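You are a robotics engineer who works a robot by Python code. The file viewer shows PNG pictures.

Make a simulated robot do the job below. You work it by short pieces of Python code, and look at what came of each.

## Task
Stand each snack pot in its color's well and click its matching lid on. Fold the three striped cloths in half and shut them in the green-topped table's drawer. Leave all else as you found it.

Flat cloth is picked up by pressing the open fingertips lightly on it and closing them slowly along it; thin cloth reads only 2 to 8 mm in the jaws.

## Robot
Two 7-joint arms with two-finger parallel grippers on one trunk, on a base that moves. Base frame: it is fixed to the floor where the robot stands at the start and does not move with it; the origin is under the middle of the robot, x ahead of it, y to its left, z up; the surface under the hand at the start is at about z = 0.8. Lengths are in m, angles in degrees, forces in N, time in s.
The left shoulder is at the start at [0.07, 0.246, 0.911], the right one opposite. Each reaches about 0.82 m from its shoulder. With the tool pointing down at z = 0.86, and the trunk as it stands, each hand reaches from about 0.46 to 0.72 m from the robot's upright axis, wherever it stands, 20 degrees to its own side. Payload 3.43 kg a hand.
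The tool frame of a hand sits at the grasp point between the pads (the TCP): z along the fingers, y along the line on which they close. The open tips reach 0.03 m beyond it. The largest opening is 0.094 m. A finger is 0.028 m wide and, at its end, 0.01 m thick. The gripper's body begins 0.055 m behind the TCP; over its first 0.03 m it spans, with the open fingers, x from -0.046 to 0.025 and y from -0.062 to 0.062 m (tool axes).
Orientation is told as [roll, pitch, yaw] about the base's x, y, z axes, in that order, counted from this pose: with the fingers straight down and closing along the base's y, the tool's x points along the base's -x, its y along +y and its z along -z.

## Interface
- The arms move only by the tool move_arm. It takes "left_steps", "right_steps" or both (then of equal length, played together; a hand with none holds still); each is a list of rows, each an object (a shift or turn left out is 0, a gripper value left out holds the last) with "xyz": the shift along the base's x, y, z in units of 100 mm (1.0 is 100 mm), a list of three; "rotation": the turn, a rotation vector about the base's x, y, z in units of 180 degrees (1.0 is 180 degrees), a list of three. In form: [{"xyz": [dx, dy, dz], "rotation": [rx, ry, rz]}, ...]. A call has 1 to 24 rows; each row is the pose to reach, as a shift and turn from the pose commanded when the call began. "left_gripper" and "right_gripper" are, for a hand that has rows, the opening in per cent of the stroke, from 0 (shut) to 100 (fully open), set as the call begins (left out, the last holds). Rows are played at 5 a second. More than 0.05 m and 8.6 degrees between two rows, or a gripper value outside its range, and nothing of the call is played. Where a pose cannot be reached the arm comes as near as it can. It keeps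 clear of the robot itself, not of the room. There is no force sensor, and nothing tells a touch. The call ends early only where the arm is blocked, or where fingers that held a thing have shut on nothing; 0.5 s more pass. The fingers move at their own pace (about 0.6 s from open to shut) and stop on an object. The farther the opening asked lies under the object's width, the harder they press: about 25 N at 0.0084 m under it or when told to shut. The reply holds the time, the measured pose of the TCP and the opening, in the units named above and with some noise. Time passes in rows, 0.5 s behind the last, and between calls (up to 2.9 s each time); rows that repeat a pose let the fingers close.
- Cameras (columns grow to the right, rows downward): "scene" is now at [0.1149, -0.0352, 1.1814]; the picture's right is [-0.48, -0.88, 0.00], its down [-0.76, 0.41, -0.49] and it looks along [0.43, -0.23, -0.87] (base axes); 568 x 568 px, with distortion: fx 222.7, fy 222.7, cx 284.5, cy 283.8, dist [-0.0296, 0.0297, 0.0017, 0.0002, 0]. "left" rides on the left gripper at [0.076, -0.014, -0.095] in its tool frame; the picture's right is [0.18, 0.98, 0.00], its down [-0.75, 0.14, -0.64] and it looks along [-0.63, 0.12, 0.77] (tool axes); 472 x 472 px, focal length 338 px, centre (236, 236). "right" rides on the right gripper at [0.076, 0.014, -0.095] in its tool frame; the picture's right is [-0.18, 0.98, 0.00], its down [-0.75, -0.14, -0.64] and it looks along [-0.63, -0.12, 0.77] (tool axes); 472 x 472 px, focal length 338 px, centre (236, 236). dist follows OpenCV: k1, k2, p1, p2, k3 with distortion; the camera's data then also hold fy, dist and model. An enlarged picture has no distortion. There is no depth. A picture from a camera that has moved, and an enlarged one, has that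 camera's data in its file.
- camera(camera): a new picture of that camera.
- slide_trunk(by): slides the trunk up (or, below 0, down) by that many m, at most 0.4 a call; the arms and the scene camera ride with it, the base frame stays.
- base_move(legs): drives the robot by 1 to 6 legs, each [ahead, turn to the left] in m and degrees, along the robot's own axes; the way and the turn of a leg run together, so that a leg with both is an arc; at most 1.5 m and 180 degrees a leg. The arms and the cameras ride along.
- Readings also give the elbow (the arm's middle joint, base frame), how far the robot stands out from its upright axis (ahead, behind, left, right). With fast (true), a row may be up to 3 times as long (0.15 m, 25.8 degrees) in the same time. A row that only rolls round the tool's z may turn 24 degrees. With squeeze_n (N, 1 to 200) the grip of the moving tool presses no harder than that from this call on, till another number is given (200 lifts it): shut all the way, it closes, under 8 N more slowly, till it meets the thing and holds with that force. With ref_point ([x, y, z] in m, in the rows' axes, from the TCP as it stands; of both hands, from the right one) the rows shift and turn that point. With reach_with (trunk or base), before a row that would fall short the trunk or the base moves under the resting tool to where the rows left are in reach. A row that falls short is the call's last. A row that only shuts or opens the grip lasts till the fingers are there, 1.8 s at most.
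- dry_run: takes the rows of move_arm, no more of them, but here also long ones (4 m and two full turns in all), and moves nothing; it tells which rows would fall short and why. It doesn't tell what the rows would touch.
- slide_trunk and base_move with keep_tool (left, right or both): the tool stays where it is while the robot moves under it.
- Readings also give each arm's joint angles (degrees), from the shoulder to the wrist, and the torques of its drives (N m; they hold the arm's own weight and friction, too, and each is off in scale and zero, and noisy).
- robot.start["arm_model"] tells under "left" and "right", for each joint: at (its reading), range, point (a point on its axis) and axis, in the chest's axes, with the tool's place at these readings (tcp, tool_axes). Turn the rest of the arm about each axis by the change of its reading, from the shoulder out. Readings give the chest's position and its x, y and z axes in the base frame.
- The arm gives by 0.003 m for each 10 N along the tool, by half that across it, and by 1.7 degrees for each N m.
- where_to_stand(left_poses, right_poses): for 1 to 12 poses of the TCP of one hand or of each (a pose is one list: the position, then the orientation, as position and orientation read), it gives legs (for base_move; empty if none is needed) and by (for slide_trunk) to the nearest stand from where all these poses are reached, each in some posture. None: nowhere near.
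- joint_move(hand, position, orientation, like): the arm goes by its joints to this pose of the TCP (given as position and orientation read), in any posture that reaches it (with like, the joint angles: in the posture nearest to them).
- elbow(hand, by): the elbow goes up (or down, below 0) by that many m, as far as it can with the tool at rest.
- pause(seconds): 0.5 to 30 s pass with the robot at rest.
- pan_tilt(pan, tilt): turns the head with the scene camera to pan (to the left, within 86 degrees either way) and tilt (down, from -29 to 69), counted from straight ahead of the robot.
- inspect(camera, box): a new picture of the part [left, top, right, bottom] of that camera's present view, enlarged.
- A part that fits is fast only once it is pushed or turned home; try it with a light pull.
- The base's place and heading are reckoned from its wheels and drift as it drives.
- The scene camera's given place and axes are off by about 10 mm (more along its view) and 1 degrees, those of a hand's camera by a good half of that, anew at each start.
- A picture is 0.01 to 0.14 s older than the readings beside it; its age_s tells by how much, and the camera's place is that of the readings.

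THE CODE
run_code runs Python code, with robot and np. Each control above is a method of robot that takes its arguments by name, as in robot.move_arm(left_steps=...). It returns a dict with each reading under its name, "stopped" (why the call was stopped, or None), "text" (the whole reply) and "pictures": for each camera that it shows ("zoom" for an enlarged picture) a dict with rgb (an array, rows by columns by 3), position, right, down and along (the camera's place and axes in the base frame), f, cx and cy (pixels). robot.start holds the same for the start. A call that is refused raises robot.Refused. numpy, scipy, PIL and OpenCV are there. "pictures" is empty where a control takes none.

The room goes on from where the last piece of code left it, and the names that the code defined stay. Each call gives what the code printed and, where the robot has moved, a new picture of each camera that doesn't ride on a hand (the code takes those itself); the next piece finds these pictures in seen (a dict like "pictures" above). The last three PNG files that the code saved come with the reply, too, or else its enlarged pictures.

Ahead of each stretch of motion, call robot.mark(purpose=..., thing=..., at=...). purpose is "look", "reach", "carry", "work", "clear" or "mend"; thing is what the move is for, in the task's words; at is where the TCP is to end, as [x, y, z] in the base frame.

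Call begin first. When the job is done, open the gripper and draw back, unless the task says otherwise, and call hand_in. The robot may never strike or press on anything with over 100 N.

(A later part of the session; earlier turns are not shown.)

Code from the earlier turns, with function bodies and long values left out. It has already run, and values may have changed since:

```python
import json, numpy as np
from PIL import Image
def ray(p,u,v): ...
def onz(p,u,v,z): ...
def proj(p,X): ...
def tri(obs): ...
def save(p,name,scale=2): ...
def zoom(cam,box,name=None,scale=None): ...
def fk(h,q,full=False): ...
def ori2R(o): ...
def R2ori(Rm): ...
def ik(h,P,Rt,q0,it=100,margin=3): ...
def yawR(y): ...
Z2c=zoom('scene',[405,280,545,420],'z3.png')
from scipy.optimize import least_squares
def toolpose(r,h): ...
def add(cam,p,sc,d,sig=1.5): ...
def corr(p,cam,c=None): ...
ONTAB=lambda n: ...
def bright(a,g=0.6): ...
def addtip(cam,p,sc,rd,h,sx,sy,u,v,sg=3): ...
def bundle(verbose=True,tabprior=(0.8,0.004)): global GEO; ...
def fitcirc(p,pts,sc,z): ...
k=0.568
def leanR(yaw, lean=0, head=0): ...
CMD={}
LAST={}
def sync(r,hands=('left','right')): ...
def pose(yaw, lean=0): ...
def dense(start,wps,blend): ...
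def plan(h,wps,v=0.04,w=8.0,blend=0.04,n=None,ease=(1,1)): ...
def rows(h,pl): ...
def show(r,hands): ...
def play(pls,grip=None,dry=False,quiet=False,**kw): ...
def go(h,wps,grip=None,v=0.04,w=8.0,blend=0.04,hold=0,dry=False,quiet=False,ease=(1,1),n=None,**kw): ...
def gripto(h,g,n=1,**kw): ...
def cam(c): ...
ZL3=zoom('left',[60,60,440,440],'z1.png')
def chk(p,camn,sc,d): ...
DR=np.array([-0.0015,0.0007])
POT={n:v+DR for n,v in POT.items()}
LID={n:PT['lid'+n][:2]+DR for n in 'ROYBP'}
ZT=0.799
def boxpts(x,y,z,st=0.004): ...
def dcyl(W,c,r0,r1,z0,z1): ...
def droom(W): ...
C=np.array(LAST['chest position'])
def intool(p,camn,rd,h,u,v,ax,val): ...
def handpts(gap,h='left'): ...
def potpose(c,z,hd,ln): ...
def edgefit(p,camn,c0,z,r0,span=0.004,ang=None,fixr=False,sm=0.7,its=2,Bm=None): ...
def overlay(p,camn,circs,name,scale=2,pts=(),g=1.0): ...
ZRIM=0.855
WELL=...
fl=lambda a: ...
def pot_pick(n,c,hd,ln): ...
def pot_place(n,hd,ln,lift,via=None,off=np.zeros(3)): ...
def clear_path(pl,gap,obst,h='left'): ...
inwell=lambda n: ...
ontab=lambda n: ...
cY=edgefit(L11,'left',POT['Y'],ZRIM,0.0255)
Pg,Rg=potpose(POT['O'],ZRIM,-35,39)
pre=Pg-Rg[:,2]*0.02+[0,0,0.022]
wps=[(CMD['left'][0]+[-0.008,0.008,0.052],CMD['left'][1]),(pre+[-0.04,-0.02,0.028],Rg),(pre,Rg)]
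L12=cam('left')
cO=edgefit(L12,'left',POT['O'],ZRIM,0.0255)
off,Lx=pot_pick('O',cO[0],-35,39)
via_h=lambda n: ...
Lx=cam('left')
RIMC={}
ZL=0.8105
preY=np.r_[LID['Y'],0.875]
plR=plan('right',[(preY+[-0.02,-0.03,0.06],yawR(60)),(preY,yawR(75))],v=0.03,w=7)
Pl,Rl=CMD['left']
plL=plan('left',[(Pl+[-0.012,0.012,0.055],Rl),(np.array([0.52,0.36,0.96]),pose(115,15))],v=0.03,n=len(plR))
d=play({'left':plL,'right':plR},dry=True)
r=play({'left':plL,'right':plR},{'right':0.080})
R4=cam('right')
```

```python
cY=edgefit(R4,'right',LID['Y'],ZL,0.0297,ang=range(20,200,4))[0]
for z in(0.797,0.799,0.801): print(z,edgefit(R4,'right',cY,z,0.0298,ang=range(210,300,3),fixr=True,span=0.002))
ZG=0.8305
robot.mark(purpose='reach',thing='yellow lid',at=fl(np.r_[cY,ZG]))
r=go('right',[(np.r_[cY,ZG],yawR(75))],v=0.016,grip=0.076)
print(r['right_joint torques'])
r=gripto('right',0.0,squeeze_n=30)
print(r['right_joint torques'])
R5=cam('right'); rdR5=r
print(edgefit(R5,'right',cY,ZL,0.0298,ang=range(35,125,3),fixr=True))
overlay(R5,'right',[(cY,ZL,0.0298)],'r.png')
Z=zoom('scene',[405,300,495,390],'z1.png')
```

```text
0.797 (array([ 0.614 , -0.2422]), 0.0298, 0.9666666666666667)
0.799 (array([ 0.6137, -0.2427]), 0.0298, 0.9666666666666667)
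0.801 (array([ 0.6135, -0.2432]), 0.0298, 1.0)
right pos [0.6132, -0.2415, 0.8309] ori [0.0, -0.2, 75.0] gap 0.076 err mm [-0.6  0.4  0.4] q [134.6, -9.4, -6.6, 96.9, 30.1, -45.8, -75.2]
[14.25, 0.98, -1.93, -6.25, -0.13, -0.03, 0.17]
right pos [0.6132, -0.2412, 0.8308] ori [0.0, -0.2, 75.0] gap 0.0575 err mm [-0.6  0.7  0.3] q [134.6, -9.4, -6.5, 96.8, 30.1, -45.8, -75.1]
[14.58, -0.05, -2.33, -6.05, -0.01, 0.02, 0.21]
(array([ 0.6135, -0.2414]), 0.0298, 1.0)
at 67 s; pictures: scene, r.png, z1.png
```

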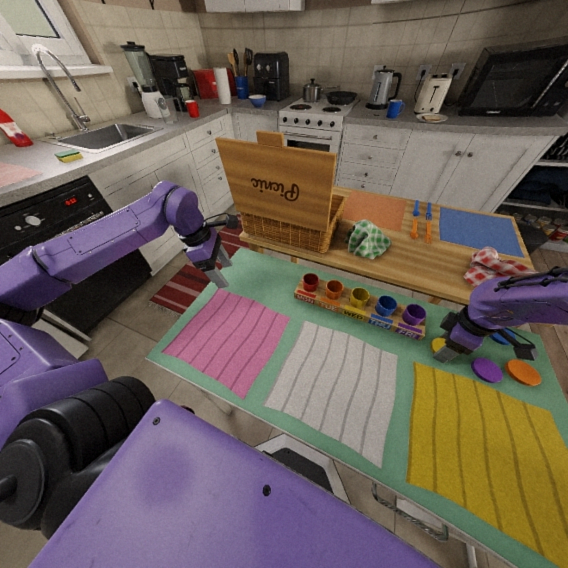

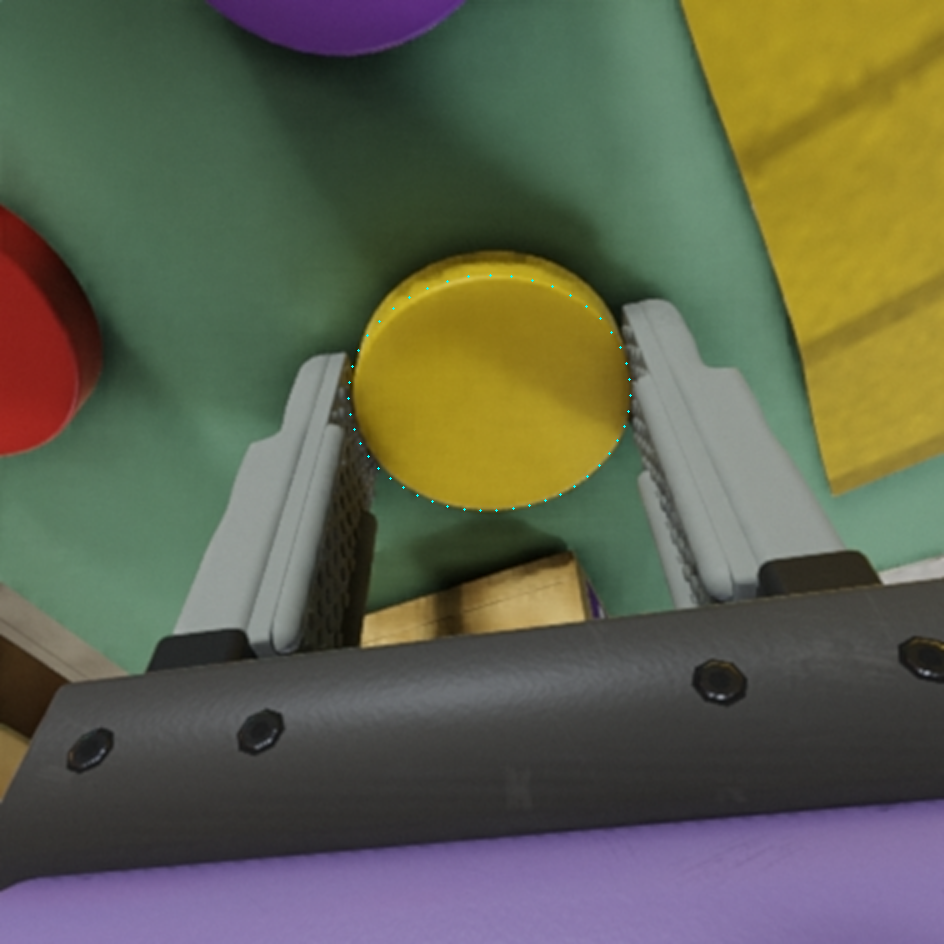

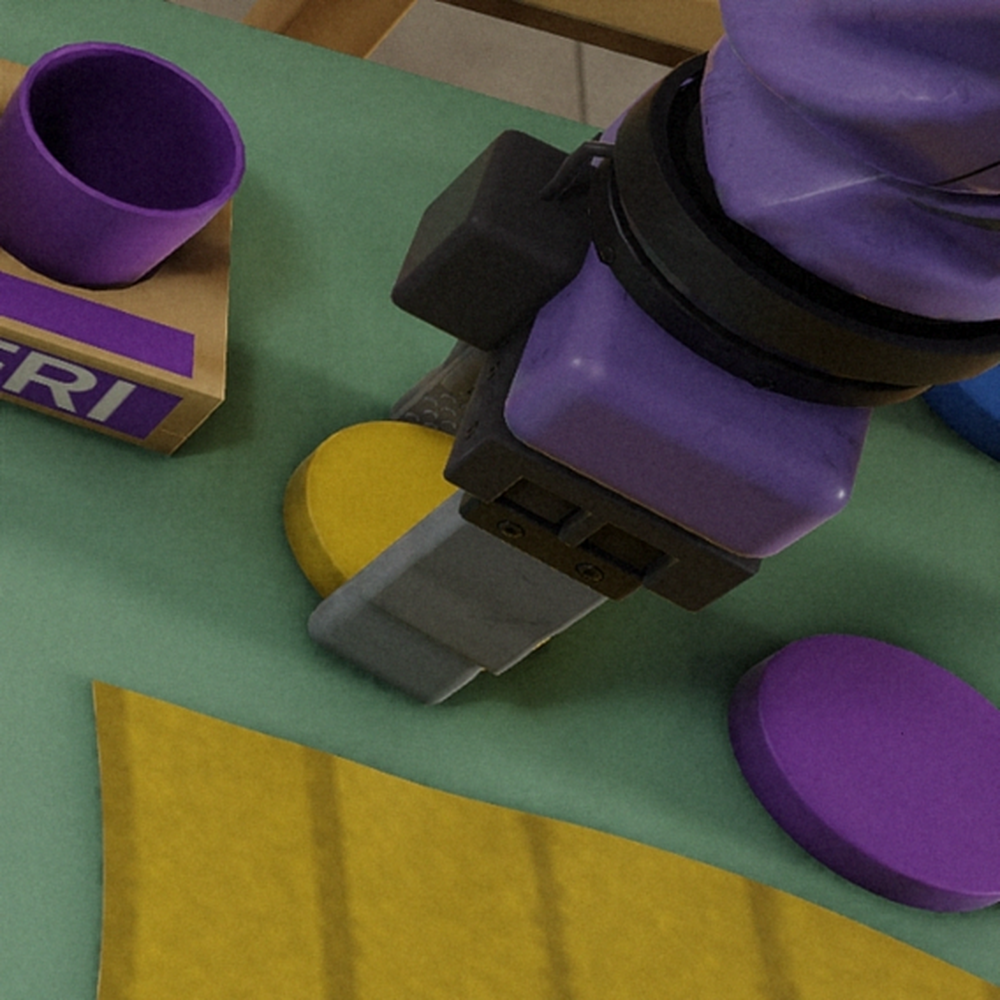

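```python
ZPR=0.8685
Zs=zoom('scene',[295,235,435,375])
RS={n:edgefit(Zs,'scene',WELL[n],ZPR,0.0255,ang=range(-100,100,4),fixr=True,span=0.003) for n in 'ROYBP'}
for n in RS: print(n,RS[n],WELL[n])
overlay(Zs,'scene',[(RS[n][0],ZPR,0.0255) for n in RS],'z0.png')
print('Y by left',edgefit(Lx,'left',WELL['Y'],ZPR,0.0255,span=0.003))
def lid_to(n,c,Rt,dz):
    # TCP pose that puts the held lid's lower rim centre dz over the pot's rim
    return np.r_[c,ZPR+dz]-Rt@HELD
P,Rt=toolpose(rdR5,'right'); HELD=Rt.T@(np.r_[0.6135,-0.2414,0.7985]-P); print(HELD)
tgt=lid_to('Y',WELL['Y']+[0.0005,0],yawR(75),0.018)
P0=CMD['right'][0]
wps=[(P0+[0.005,0.0,0.1],yawR(75)),(tgt+[0,-0.02,0.012],yawR(75)),(tgt,yawR(75))]
d=go('right',wps,dry=True); assert 'every row' in d['text']
robot.mark(purpose='carry',thing='yellow lid',at=fl(tgt-[0,0,0.026]))
r=go('right',wps,v=0.04,blend=0.03); print(r['right_joint torques'],r['right_elbow'])
R6=cam('right')
overlay(R6,'right',[(WELL[n],ZPR,0.0255) for n in 'YBO'],'r.png')
Z=zoom('scene',[320,260,400,340],'z1.png')
```

```text
R (array([0.6535, 0.1512]), 0.0255, 0.52) [0.6568 0.1528]
O (array([0.6559, 0.0769]), 0.0255, 0.58) [0.6571 0.0774]
Y (array([0.6565, 0.001 ]), 0.0255, 0.76) [0.6574 0.002 ]
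B (array([ 0.6555, -0.0738]), 0.0255, 0.8) [ 0.6577 -0.0733]
P (array([ 0.6566, -0.1484]), 0.0255, 0.8) [ 0.658  -0.1485]
Y by left (array([0.6572, 0.0021]), np.float64(0.023138113807954372), 0.75)
[ 0.0002 -0.0003  0.0323]
dry 10 rows: every row is in reach
right pos [0.6568, 0.0028, 0.9197] ori [-0.1, -0.1, 75.0] gap 0.0575 err mm [-0.8  0.5  0.9] q [128.3, -13.9, 26.5, 65.1, 6.9, -74.9, -20.6]
[15.46, 4.81, 2.15, -8.04, -0.07, -0.04, 0.15] [0.392, -0.164, 1.232]
at 70 s; pictures: scene, z0.png, r.png, z1.png
```

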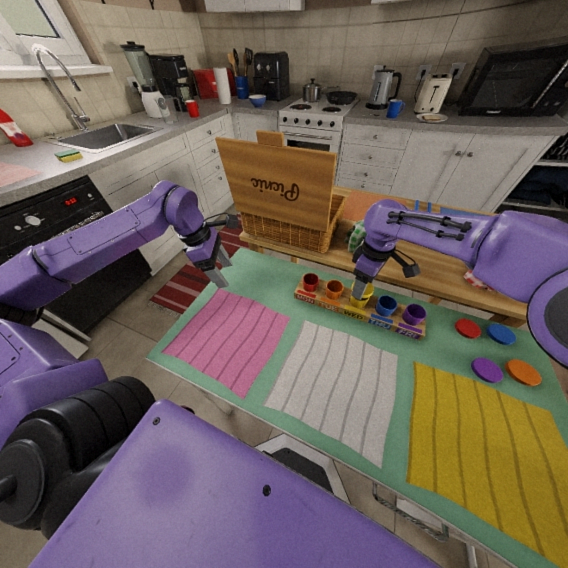

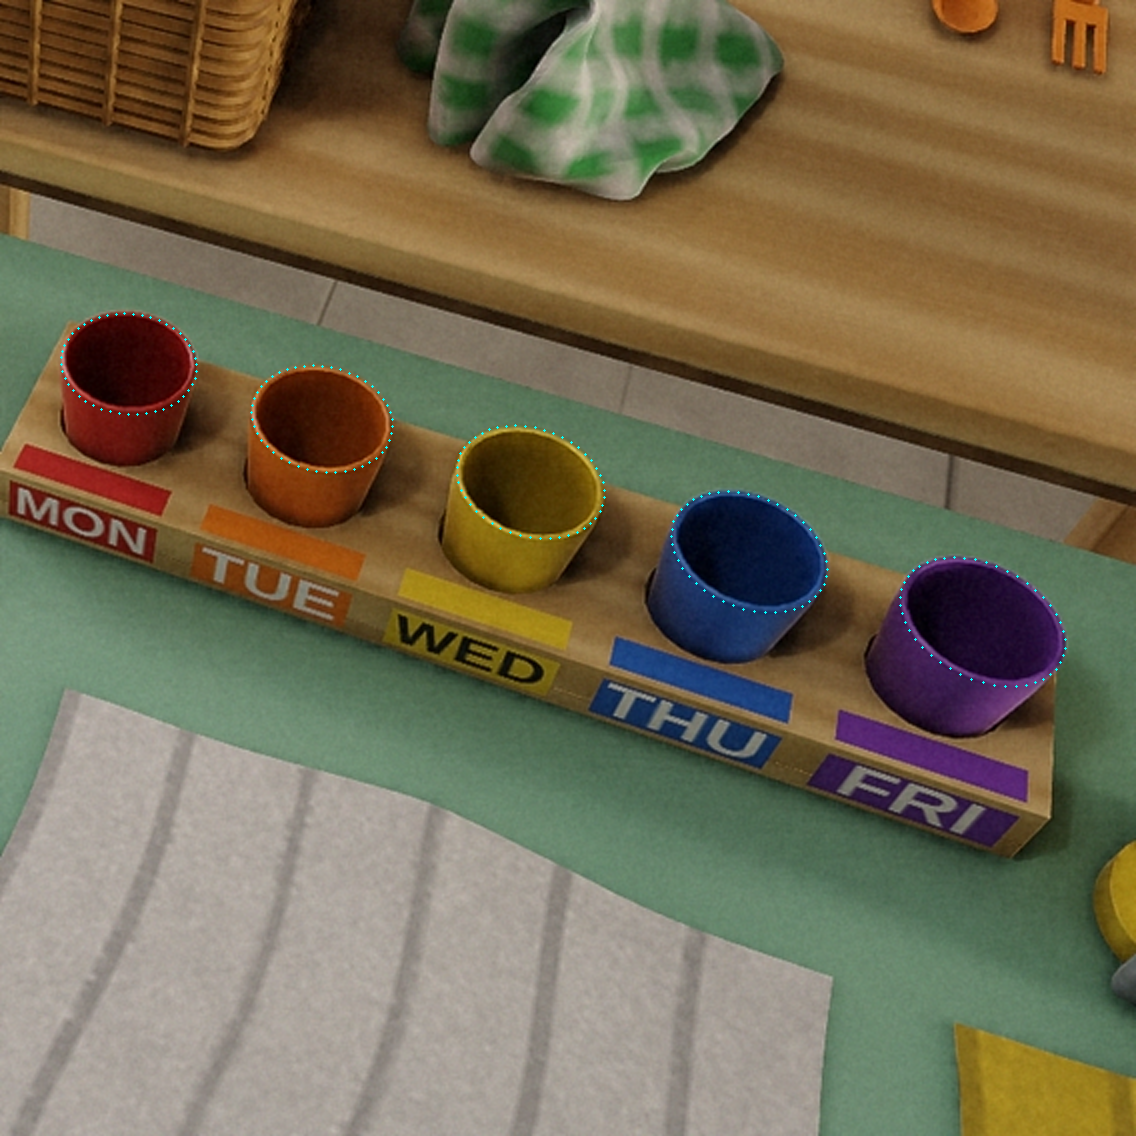

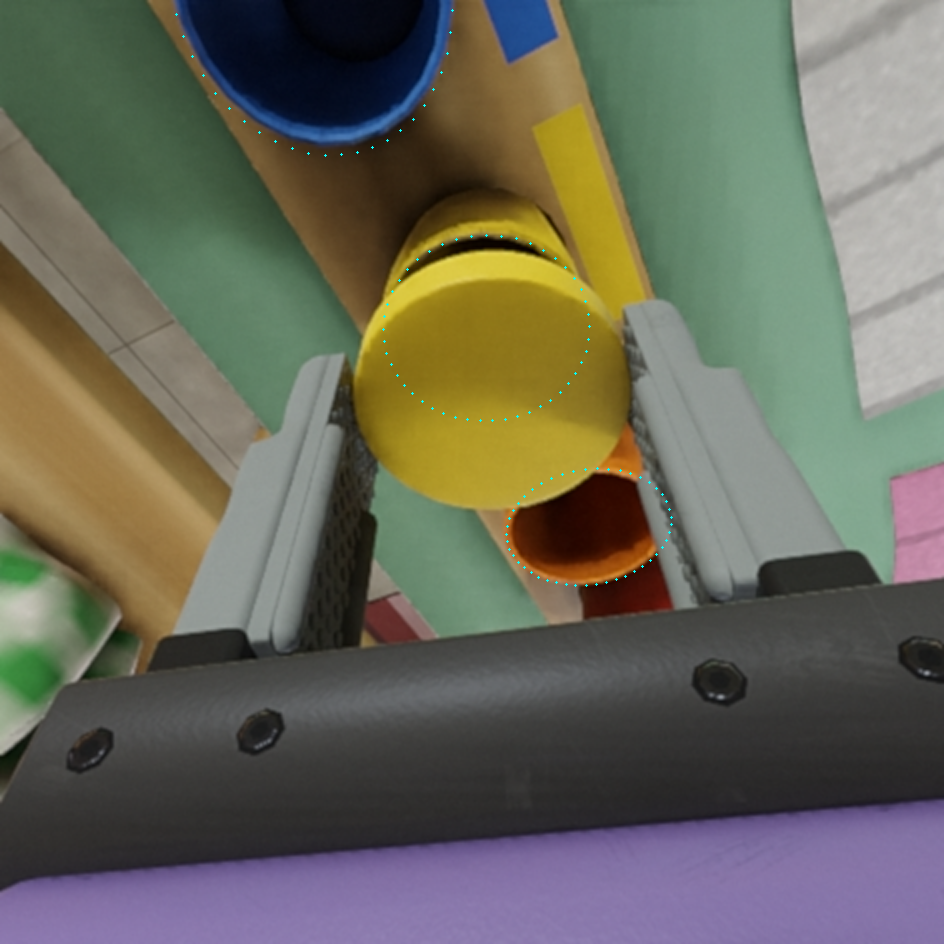

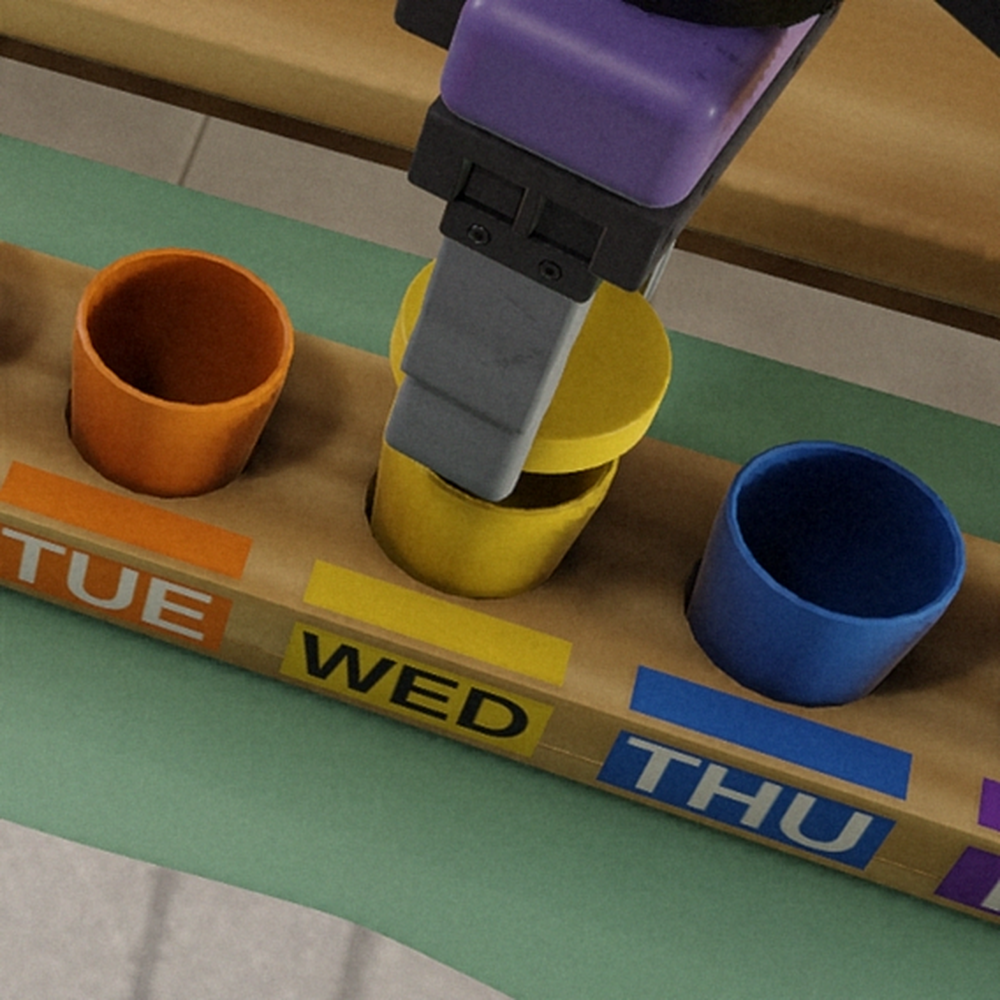

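```python
ZR6=zoom('right',[70,0,370,300]); c=corr(R6,'right')
print('sBfl,sBnl',onz(c,508/2,63/2,0.8325),onz(c,558/2,37/2,0.8325),' sYfr,sYnr',onz(c,533/2,127/2,0.8325),onz(c,582/2,104/2,0.8325))
cl=corr(ZL3,'left')
for nm,a,b in(('sBfl',(383,387),(508,63)),('sBnl',(386,361),(558,37)),('sYfr',(423,393),(533,127)),('sYnr',(427,366),(582,104))):
    print(nm,onz(cl,a[0]*.472,a[1]*.472,0.8325),tri([(cl,a[0]*.472,a[1]*.472),(c,b[0]/2,b[1]/2)]))
for z in(0.865,0.867,0.869):
    print(z,'B',edgefit(ZR6,'right',WELL['B']+[0,-0.001],z,0.0252,ang=range(0,170,3),span=0.002),'O',edgefit(ZR6,'right',WELL['O'],z,0.0252,ang=range(-30,150,3),span=0.002))
Image.fromarray(ZR6['rgb']).resize((1416,1416),Image.LANCZOS).save('r.png')
```

```text
sBfl,sBnl [ 0.6297 -0.044   0.8325] [ 0.6171 -0.0438  0.8325]  sYfr,sYnr [ 0.6296 -0.0285  0.8325] [ 0.6168 -0.0281  0.8325]
sBfl [ 0.6298 -0.0433  0.8325] (array([ 0.6298, -0.0437,  0.8323]), array([0.0004, 0.0004]))
sBnl [ 0.6184 -0.0437  0.8325] (array([ 0.6172, -0.0439,  0.8342]), array([0.0002, 0.0002]))
sYfr [ 0.6297 -0.0287  0.8325] (array([ 0.6296, -0.0286,  0.8327]), array([0.0001, 0.0001]))
sYnr [ 0.6178 -0.0291  0.8325] (array([ 0.6168, -0.0289,  0.8343]), array([0.0004, 0.0004]))
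0.865 B (array([ 0.6575, -0.0744]), np.float64(0.025711723299996013), 1.0) O (array([0.6583, 0.0799]), np.float64(0.023616112812453852), 0.7166666666666667)
0.867 B (array([ 0.6571, -0.0744]), np.float64(0.02537361342558461), 1.0) O (array([0.6574, 0.0782]), np.float64(0.025948424773766854), 0.7666666666666667)
0.869 B (array([ 0.6567, -0.0744]), np.float64(0.025040389432864848), 1.0) O (array([0.6568, 0.076 ]), np.float64(0.025857389994827906), 0.75)
at 70 s; pictures: r.png
```

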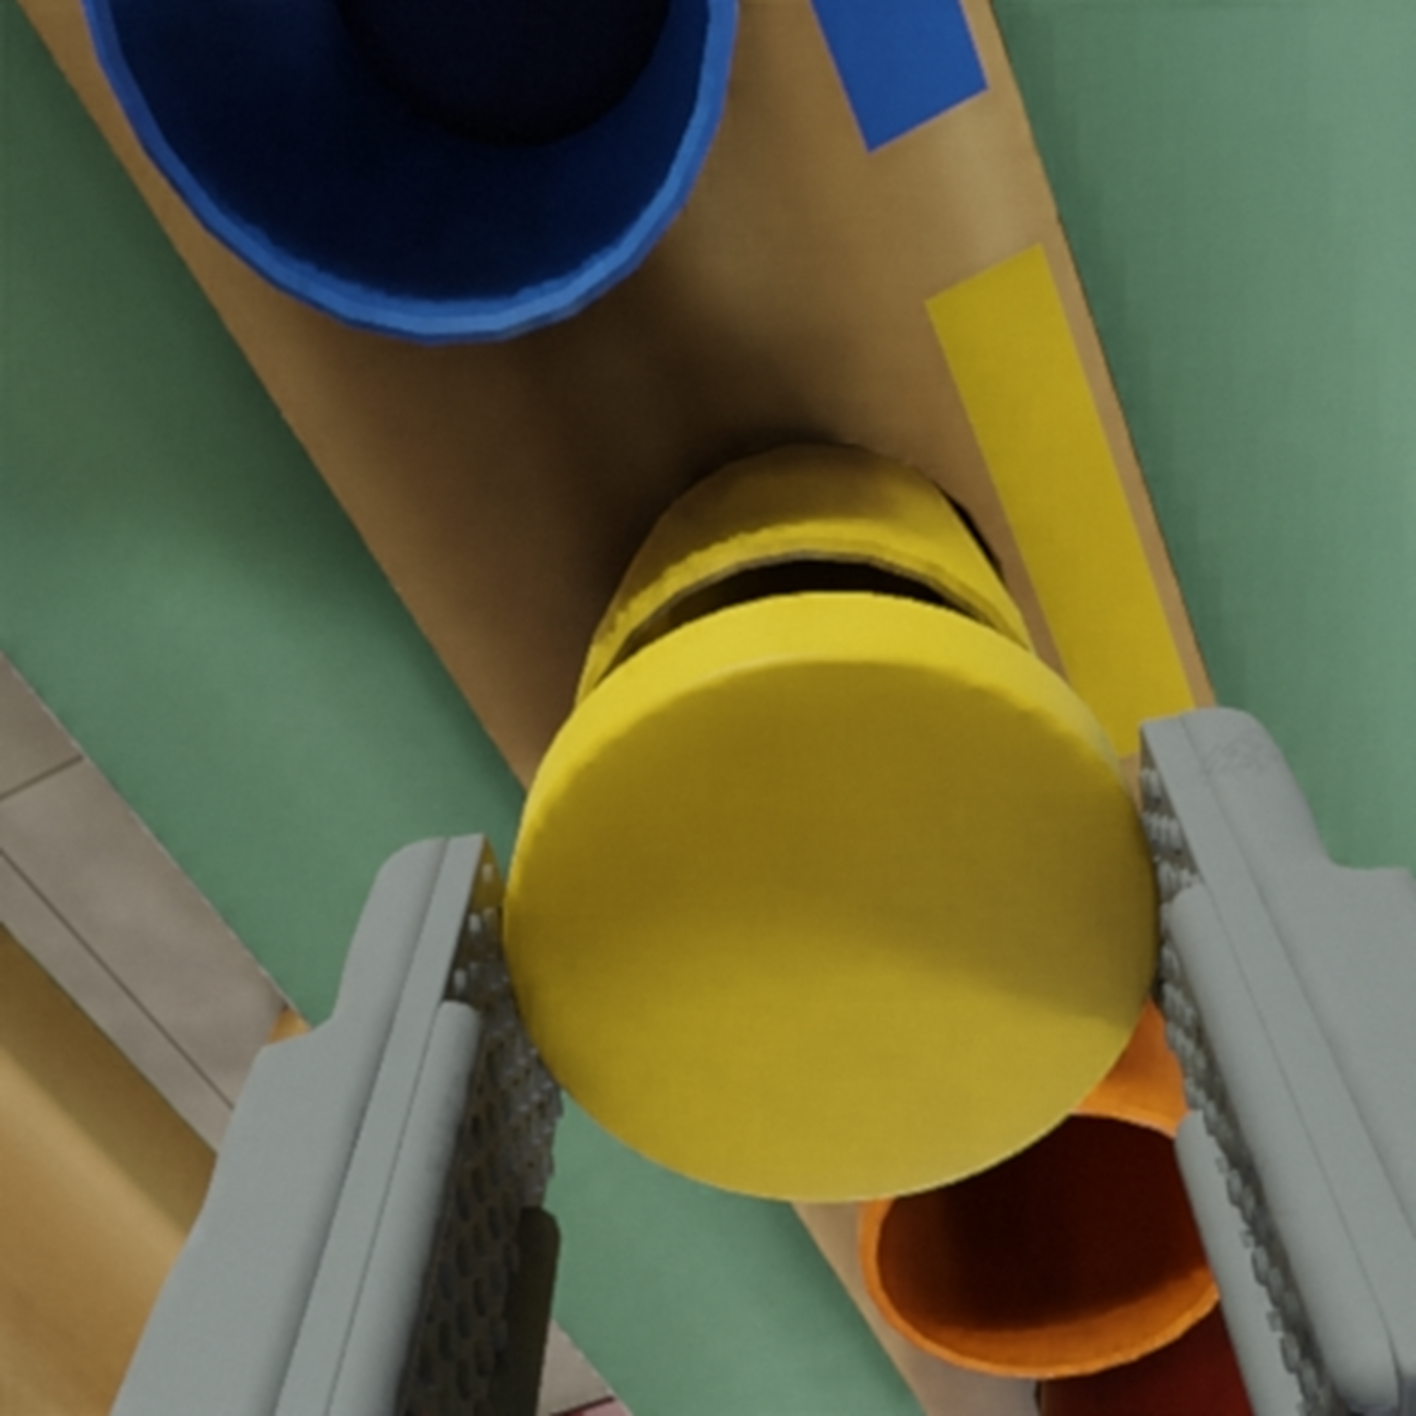

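```python
ZPR=0.8675
cz=corr(ZR6,'right')
W=np.array([onz(cz,u/3,v/3,ZPR)[:2] for u,v in [(612,666),(700,594),(820,559),(900,571),(980,613)]])
o=least_squares(lambda x:np.linalg.norm(W-x,axis=1)-0.0232,WELL['Y']); print('Y rim',o.x,o.fun)
P,Rt=toolpose(LAST,'right'); zl=P[2]-0.0203
lc=edgefit(ZR6,'right',P[:2],zl,0.0298,ang=range(35,125,3),fixr=True,span=0.002); print('lid',lc,P)
def force(r,r0,h):
    q=np.array(r[h+'_joint angles']); p,Rr,pts,axs=fk(h,q,True)
    J=np.cross(axs,p-pts); dt=np.array(r[h+'_joint torques'])-np.array(r0[h+'_joint torques'])
    return np.linalg.lstsq(J,dt,rcond=None)[0].round(1)
cpot=(o.x+np.array([0.6574,0.0015]))/2
corrn=cpot-lc[0]; print('corr',corrn)
Pc,Rc=CMD['right']; base=np.r_[Pc[:2]+corrn,ZPR+0.0323-0.0006]
robot.mark(purpose='work',thing='yellow lid',at=fl(base-[0,0,0.009]))
r0=go('right',[(base+[0,0,0.002],Rc)],v=0.008)
for dz in(-0.004,-0.009):
    r=go('right',[(base+[0,0,dz],Rc)],v=0.003); print(dz,'F',force(r,r0,'right'),'lid bottom vs rim mm',(r['right_position'][2]-0.0323-ZPR)*1000)
R7=cam('right'); P,Rt=toolpose(r,'right'); overlay(R7,'right',[(P[:2]+(Rt@HELD)[:2],P[2]-0.0203,0.0298)],'r.png')
Z=zoom('scene',[320,260,400,340],'z1.png')
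```

```text
Y rim [0.6568 0.0003] [ 0.0007 -0.0005 -0.0002 -0.      0.0005]
lid (array([0.6564, 0.0026]), 0.0298, 0.8) [0.6568 0.0028 0.9197]
corr [ 0.0007 -0.0018]
right pos [0.6574, 0.0006, 0.9012] ori [0.0, -0.1, 75.0] gap 0.0575 err mm [-1.   0.1  0. ] q [125.8, -12.4, 28.3, 65.5, 2.3, -73.0, -19.4]
right pos [0.6574, 0.0014, 0.8984] ori [-0.1, -0.4, 75.0] gap 0.0575 err mm [-1.   0.9  3.2] q [125.4, -12.4, 28.3, 65.5, 2.0, -72.3, -19.7]
-0.004 F [ 0.3 -0.9 -7. ] lid bottom vs rim mm -1.4000000000000679
right pos [0.6574, 0.0007, 0.8947] ori [-0.2, -0.5, 75.0] gap 0.0575 err mm [-1.   0.2  4.5] q [125.1, -12.4, 28.1, 65.6, 1.7, -71.6, -20.0]
-0.009 F [-1.4 -0.8 -9. ] lid bottom vs rim mm -5.099999999999993
at 73 s; pictures: scene, r.png, z1.png
```

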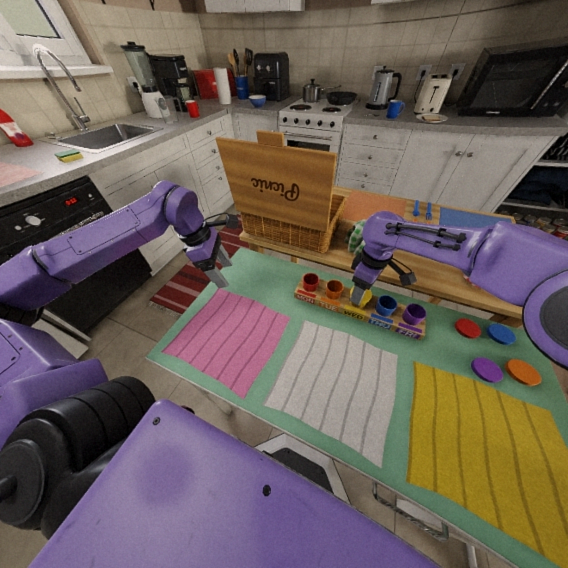

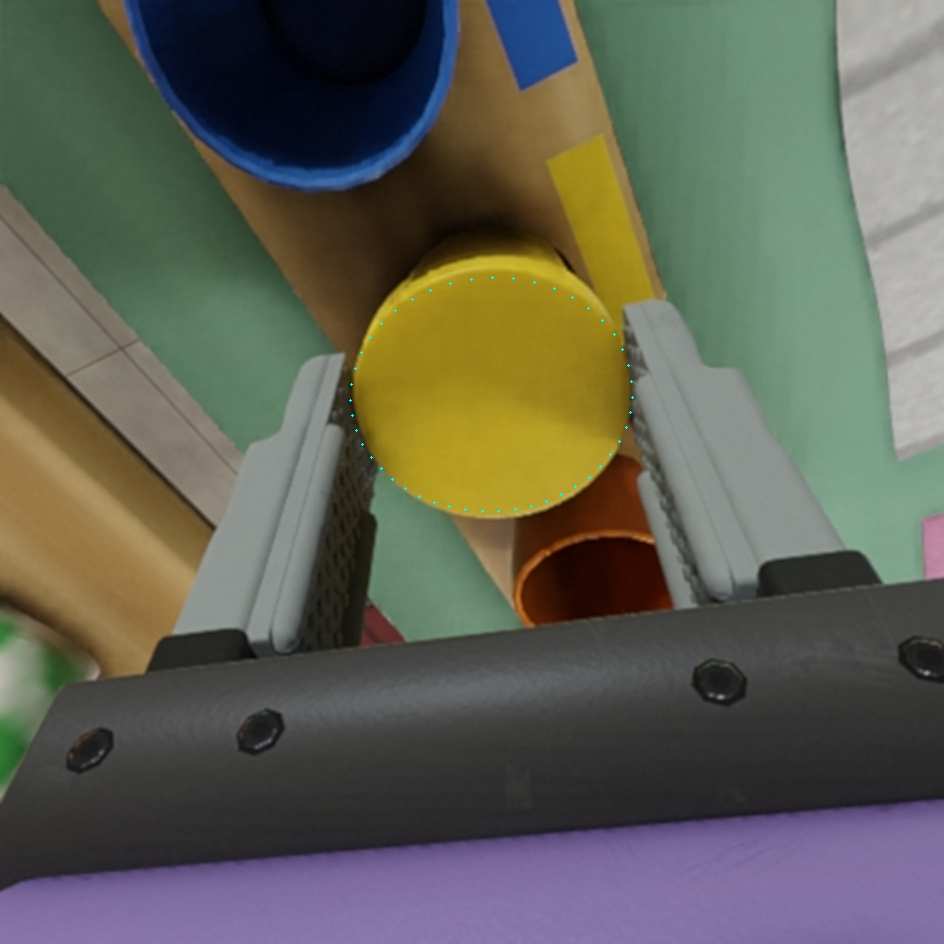

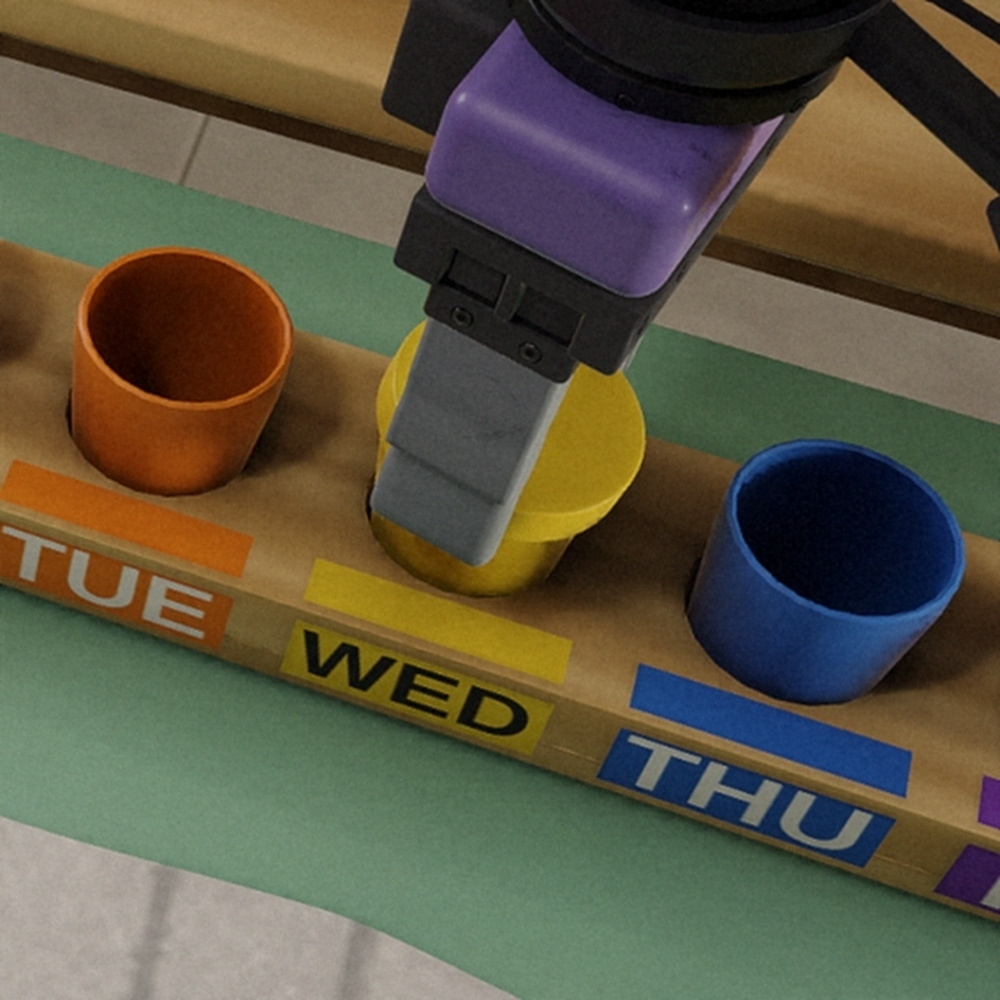

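```python
for dz in(-0.0135,-0.018):
    r=go('right',[(base+[0,0,dz],Rc)],v=0.003); print(dz,'F',force(r,r0,'right'),'lid bottom vs rim mm',(r['right_position'][2]-0.0323-ZPR)*1000)
R7=cam('right'); P,Rt=toolpose(r,'right'); overlay(R7,'right',[(P[:2]+(Rt@HELD)[:2],P[2]-0.0203,0.0298)],'r.png')
Z=zoom('scene',[320,260,400,340],'z1.png')
```

```text
right pos [0.6571, 0.0008, 0.891] ori [-0.2, 0.1, 74.9] gap 0.0575 err mm [-1.3  0.3  5.3] q [124.6, -12.9, 27.8, 65.2, 1.6, -71.9, -19.6]
-0.0135 F [  1.4   1.1 -10.7] lid bottom vs rim mm -8.80000000000003
right pos [0.6572, 0.0013, 0.8895] ori [-0.3, 0.0, 74.9] gap 0.0575 err mm [-1.2  0.8  8.3] q [124.3, -12.9, 27.7, 65.1, 1.5, -71.5, -19.8]
-0.018 F [  0.5   0.5 -16.5] lid bottom vs rim mm -10.300000000000086
at 74 s; pictures: scene, r.png, z1.png
```

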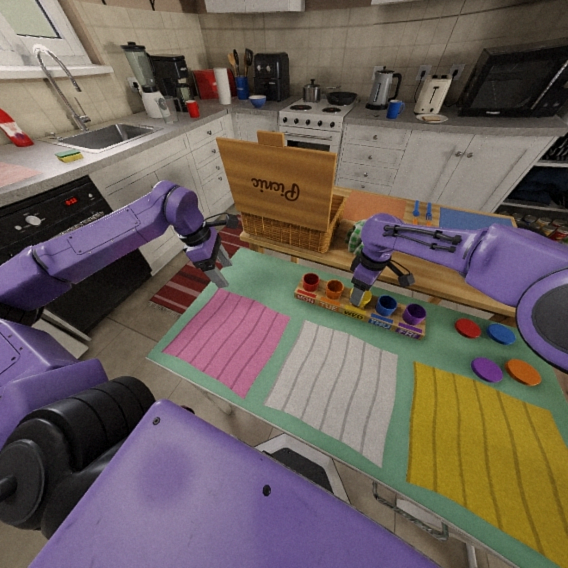

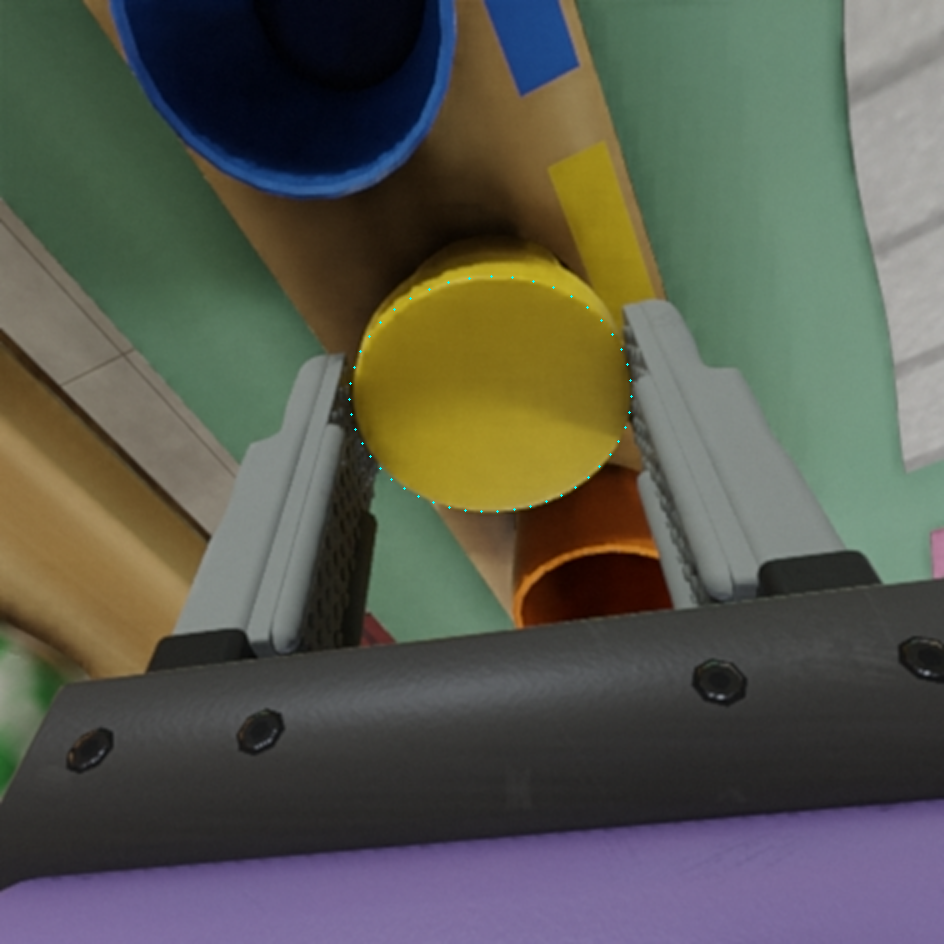

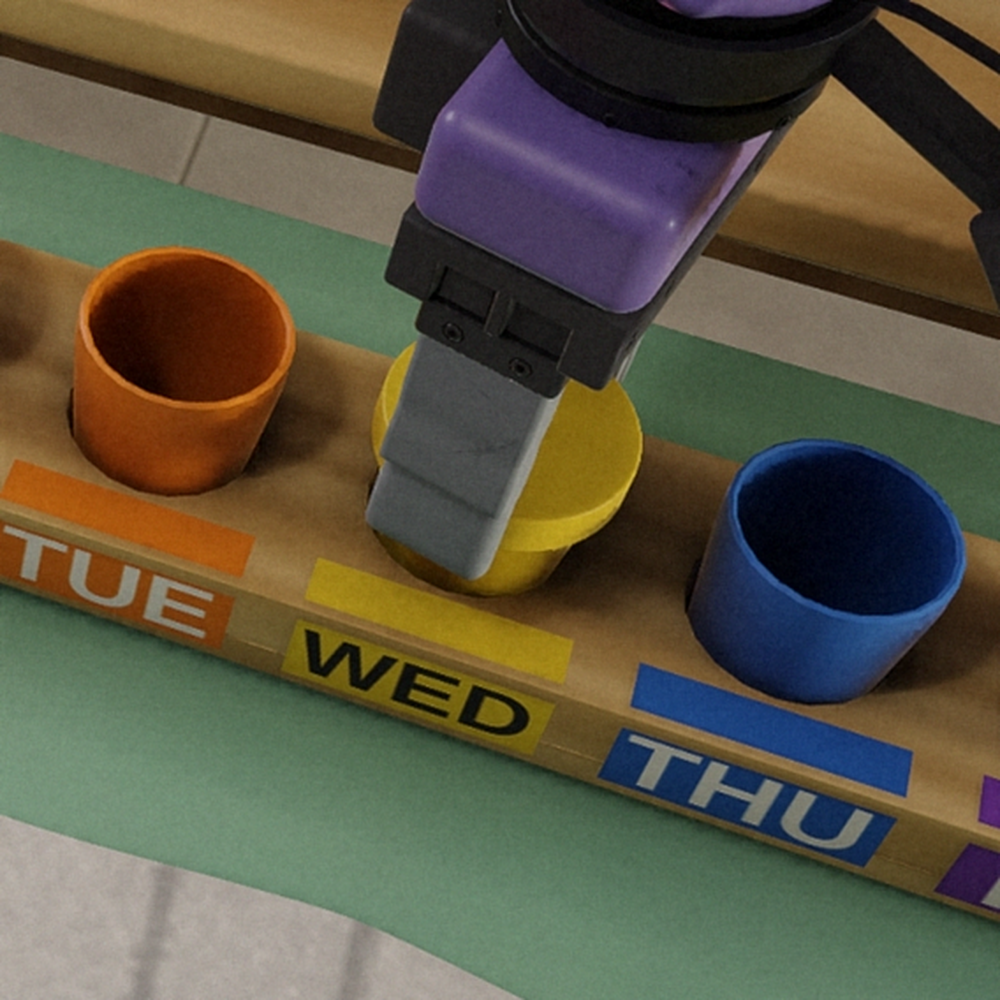

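```python
r=go('right',[(base+[0,0,-0.023],Rc)],v=0.003); print('F',force(r,r0,'right'),'lid bottom vs rim mm',(r['right_position'][2]-0.0323-ZPR)*1000)
Za=zoom('scene',[335,275,385,325])
r=go('right',[(base+[0,0,-0.010+0.006],Rc)],v=0.008); print('F',force(r,r0,'right'),'lid bottom vs rim mm',(r['right_position'][2]-0.0323-ZPR)*1000)
Zb=zoom('scene',[335,275,385,325])
def pair(a,b,name,sz=800,g=0.8):
    im=Image.new('RGB',(2*sz,sz))
    for i,z in enumerate((a,b)): im.paste(Image.fromarray(bright(z['rgb'],g)).resize((sz,sz),Image.LANCZOS),(sz*i,0))
    im.save(name)
pair(Za,Zb,'z1.png'); R8=cam('right'); pair(R7,R8,'r.png')
```

```text
right pos [0.6573, 0.0014, 0.8894] ori [-0.4, -0.3, 74.9] gap 0.0575 err mm [-1.1  0.9 13.2] q [124.1, -12.9, 27.7, 64.9, 1.5, -71.4, -20.0]
F [  0.2  -1.7 -26.4] lid bottom vs rim mm -10.400000000000077
right pos [0.6576, 0.0008, 0.8953] ori [-0.1, -0.1, 75.0] gap 0.0575 err mm [-0.8  0.3  0.1] q [125.1, -12.6, 28.0, 65.4, 2.0, -72.3, -19.7]
F [-0.6  0.  -0.1] lid bottom vs rim mm -4.5000000000000595
at 76 s; pictures: scene, z1.png, r.png
```

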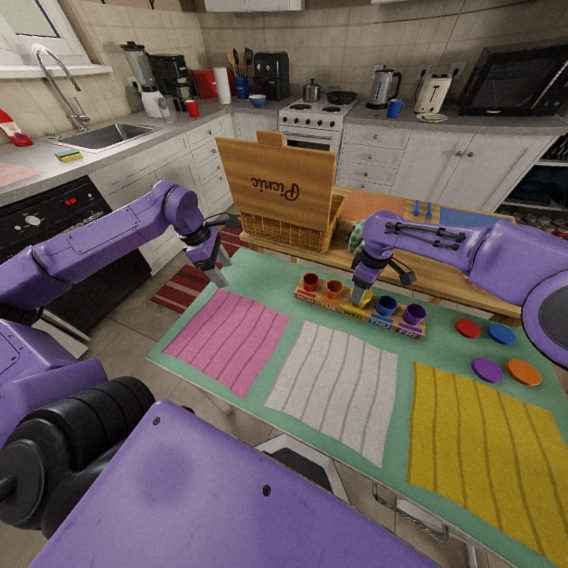

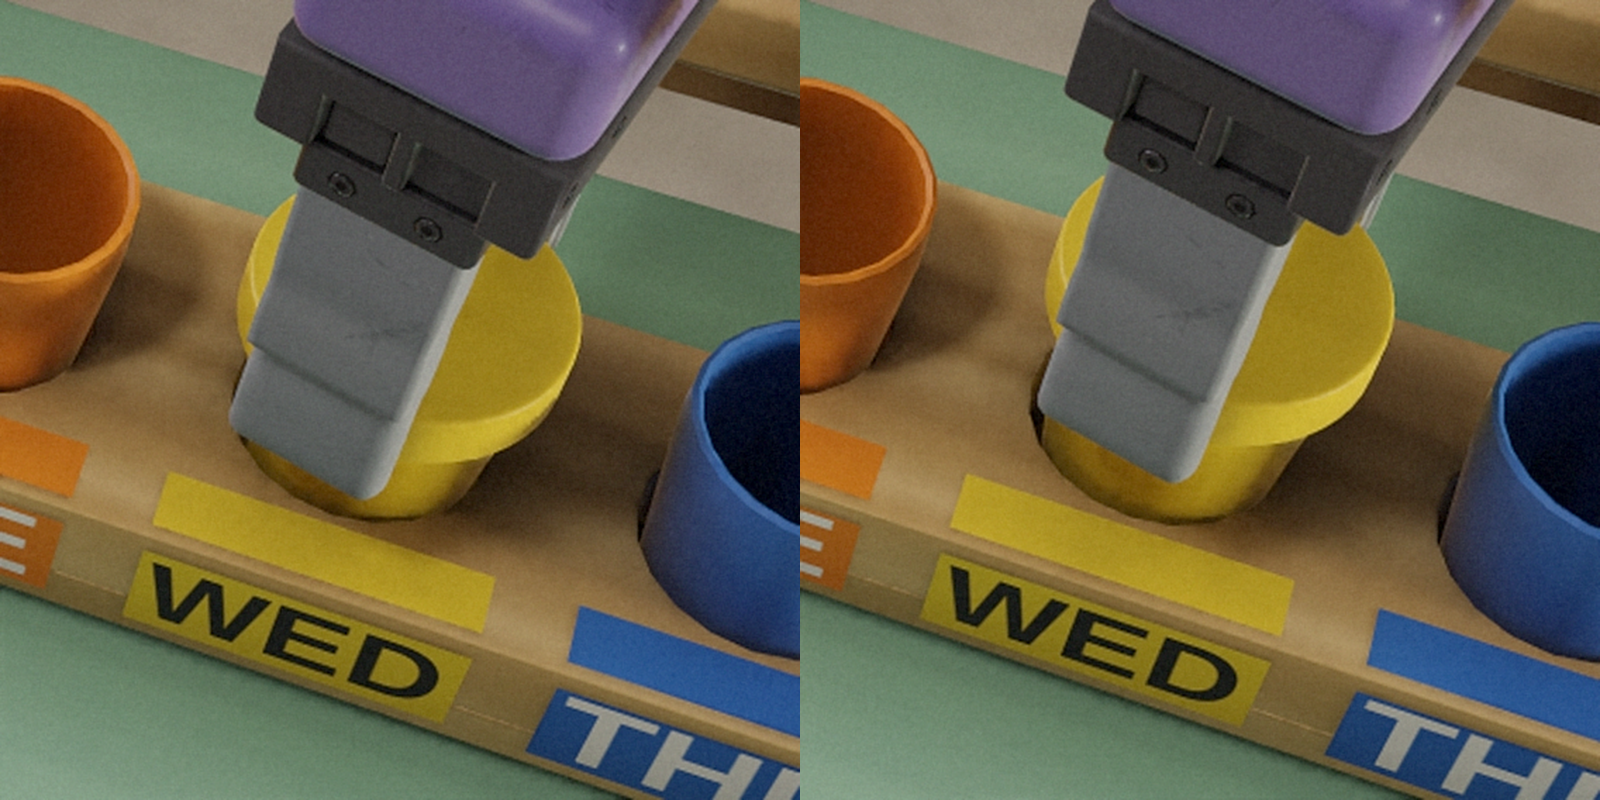

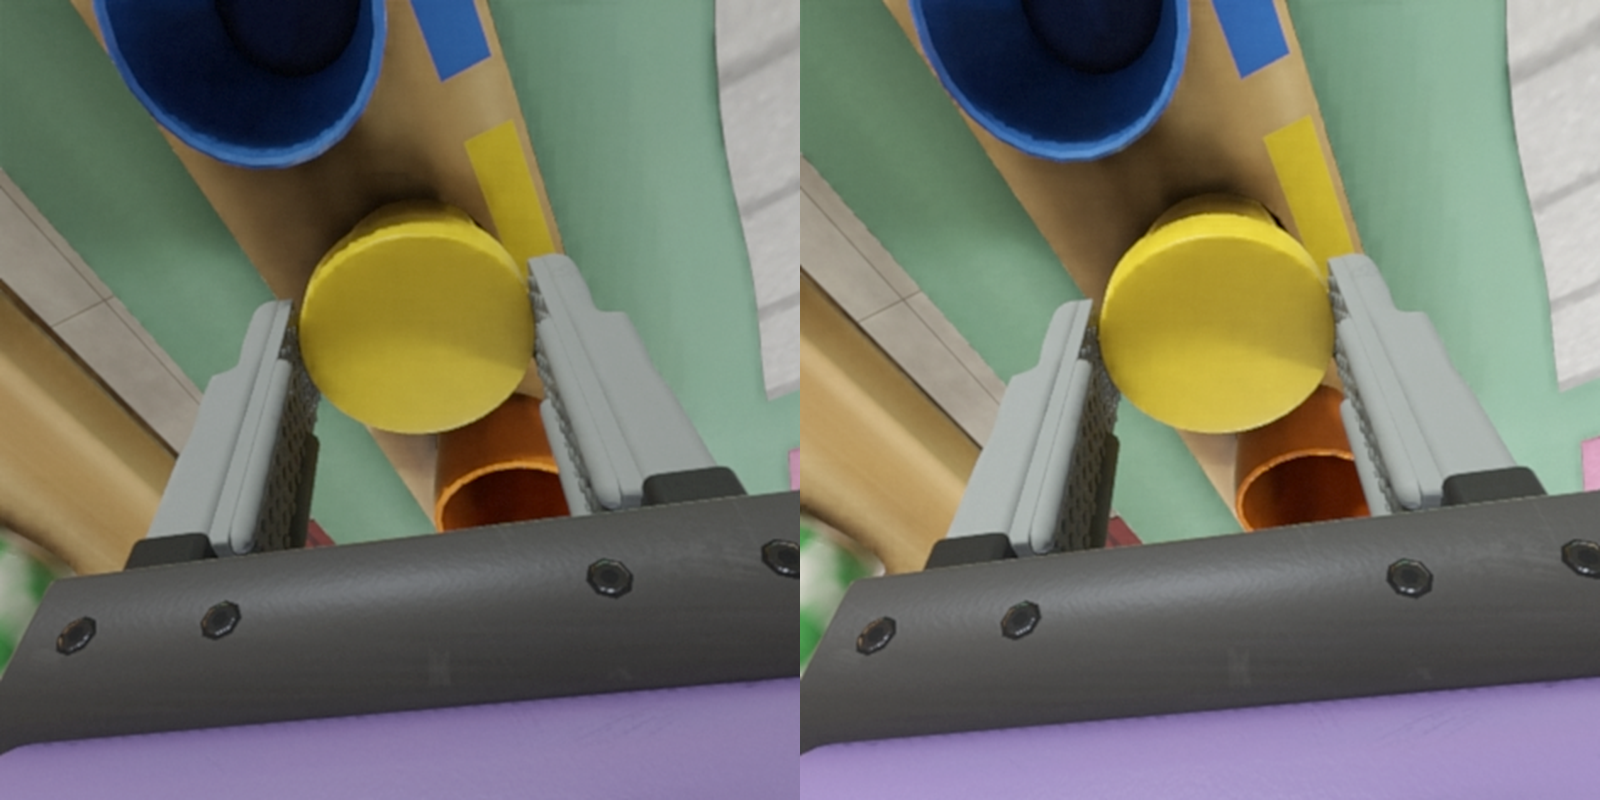

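```python
go('right',[(base+[0,0,-0.0105],Rc)],v=0.006)
robot.mark(purpose='clear',thing='yellow lid',at=fl(base+[0,0,0.03]))
gripto('right',0.074)
clothedge=np.array([onz(corr(Z2c,'scene'),u*k,v*k,0.8)[:2]+DR for u,v in [(91,381),(225,420),(355,455),(420,470),(487,490),(555,515),(630,546),(700,576),(778,605),(920,648)]]); print(clothedge.T)
LID['R']=edgefit(R4,'right',LID['R'],ZL,0.0298,ang=range(60,180,4),fixr=True)[0]; print(LID)
H=handpts(0.074,'right'); Hl=H[H[:,2]>0.015]
for n,others in (('O','PBR'),('P','BR'),('B','R'),('R','')):
    out=[]
    for yaw in(0,15,30,45,60,75,90,105,120):
        P=np.r_[LID[n],ZG]; W=P+H@yawR(yaw).T; Wl=P+Hl@yawR(yaw).T
        dl=min([dcyl(W,LID[m],0.03,0.03,ZT,ZL) for m in others]+[1]); dc=(Wl[:,0]-np.interp(-Wl[:,1],-clothedge[:,1],clothedge[:,0])).min()
        out.append(f'{yaw}: {dl*1000:.0f}/{dc*1000:.0f}/{droom(W)*1000:.0f}')
    print(n,' | '.join(out))
```

```text
right pos [0.6579, 0.0012, 0.8899] ori [0.0, -0.1, 75.0] gap 0.0575 err mm [-0.5  0.7  1.2] q [124.6, -12.8, 27.8, 65.3, 1.8, -71.7, -19.9]
right pos [0.6581, 0.0013, 0.8888] ori [-0.1, -0.1, 75.0] gap 0.0745 err mm [-0.3  0.8  0.1] q [124.4, -12.9, 27.8, 65.2, 1.7, -71.6, -19.9]
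[[ 0.5479  0.5506  0.5544  0.5574  0.5584  0.5572  0.5546  0.5517  0.5504  0.5522]
 [-0.173  -0.2215 -0.2669 -0.2891 -0.3115 -0.3336 -0.3573 -0.3787 -0.4022 -0.4444]]
{'R': array([ 0.7024, -0.307 ]), 'O': array([ 0.6233, -0.4109]), 'Y': array([ 0.6134, -0.242 ]), 'B': array([ 0.723 , -0.3853]), 'P': array([ 0.5947, -0.3373])}
O 0: 0/55/112 | 15: 0/44/97 | 30: 0/35/87 | 45: 0/28/81 | 60: 8/24/80 | 75: 20/22/84 | 90: 20/24/93 | 105: 22/23/89 | 120: 20/23/89
P 0: 64/23/139 | 15: 72/11/124 | 30: 60/1/113 | 45: 53/-7/107 | 60: 42/-12/106 | 75: 32/-12/111 | 90: 28/-11/120 | 105: 29/-12/116 | 120: 28/-9/116
B 0: 1/152/36 | 15: 3/141/24 | 30: 1/132/12 | 45: 5/125/3 | 60: 14/122/0 | 75: 26/122/0 | 90: 36/122/0 | 105: 46/122/0 | 120: 36/124/0
R 0: 1000/132/44 | 15: 1000/122/37 | 30: 1000/111/33 | 45: 1000/102/24 | 60: 1000/96/18 | 75: 1000/94/16 | 90: 1000/96/18 | 105: 1000/94/16 | 120: 1000/96/18
at 77 s; pictures: scene
```

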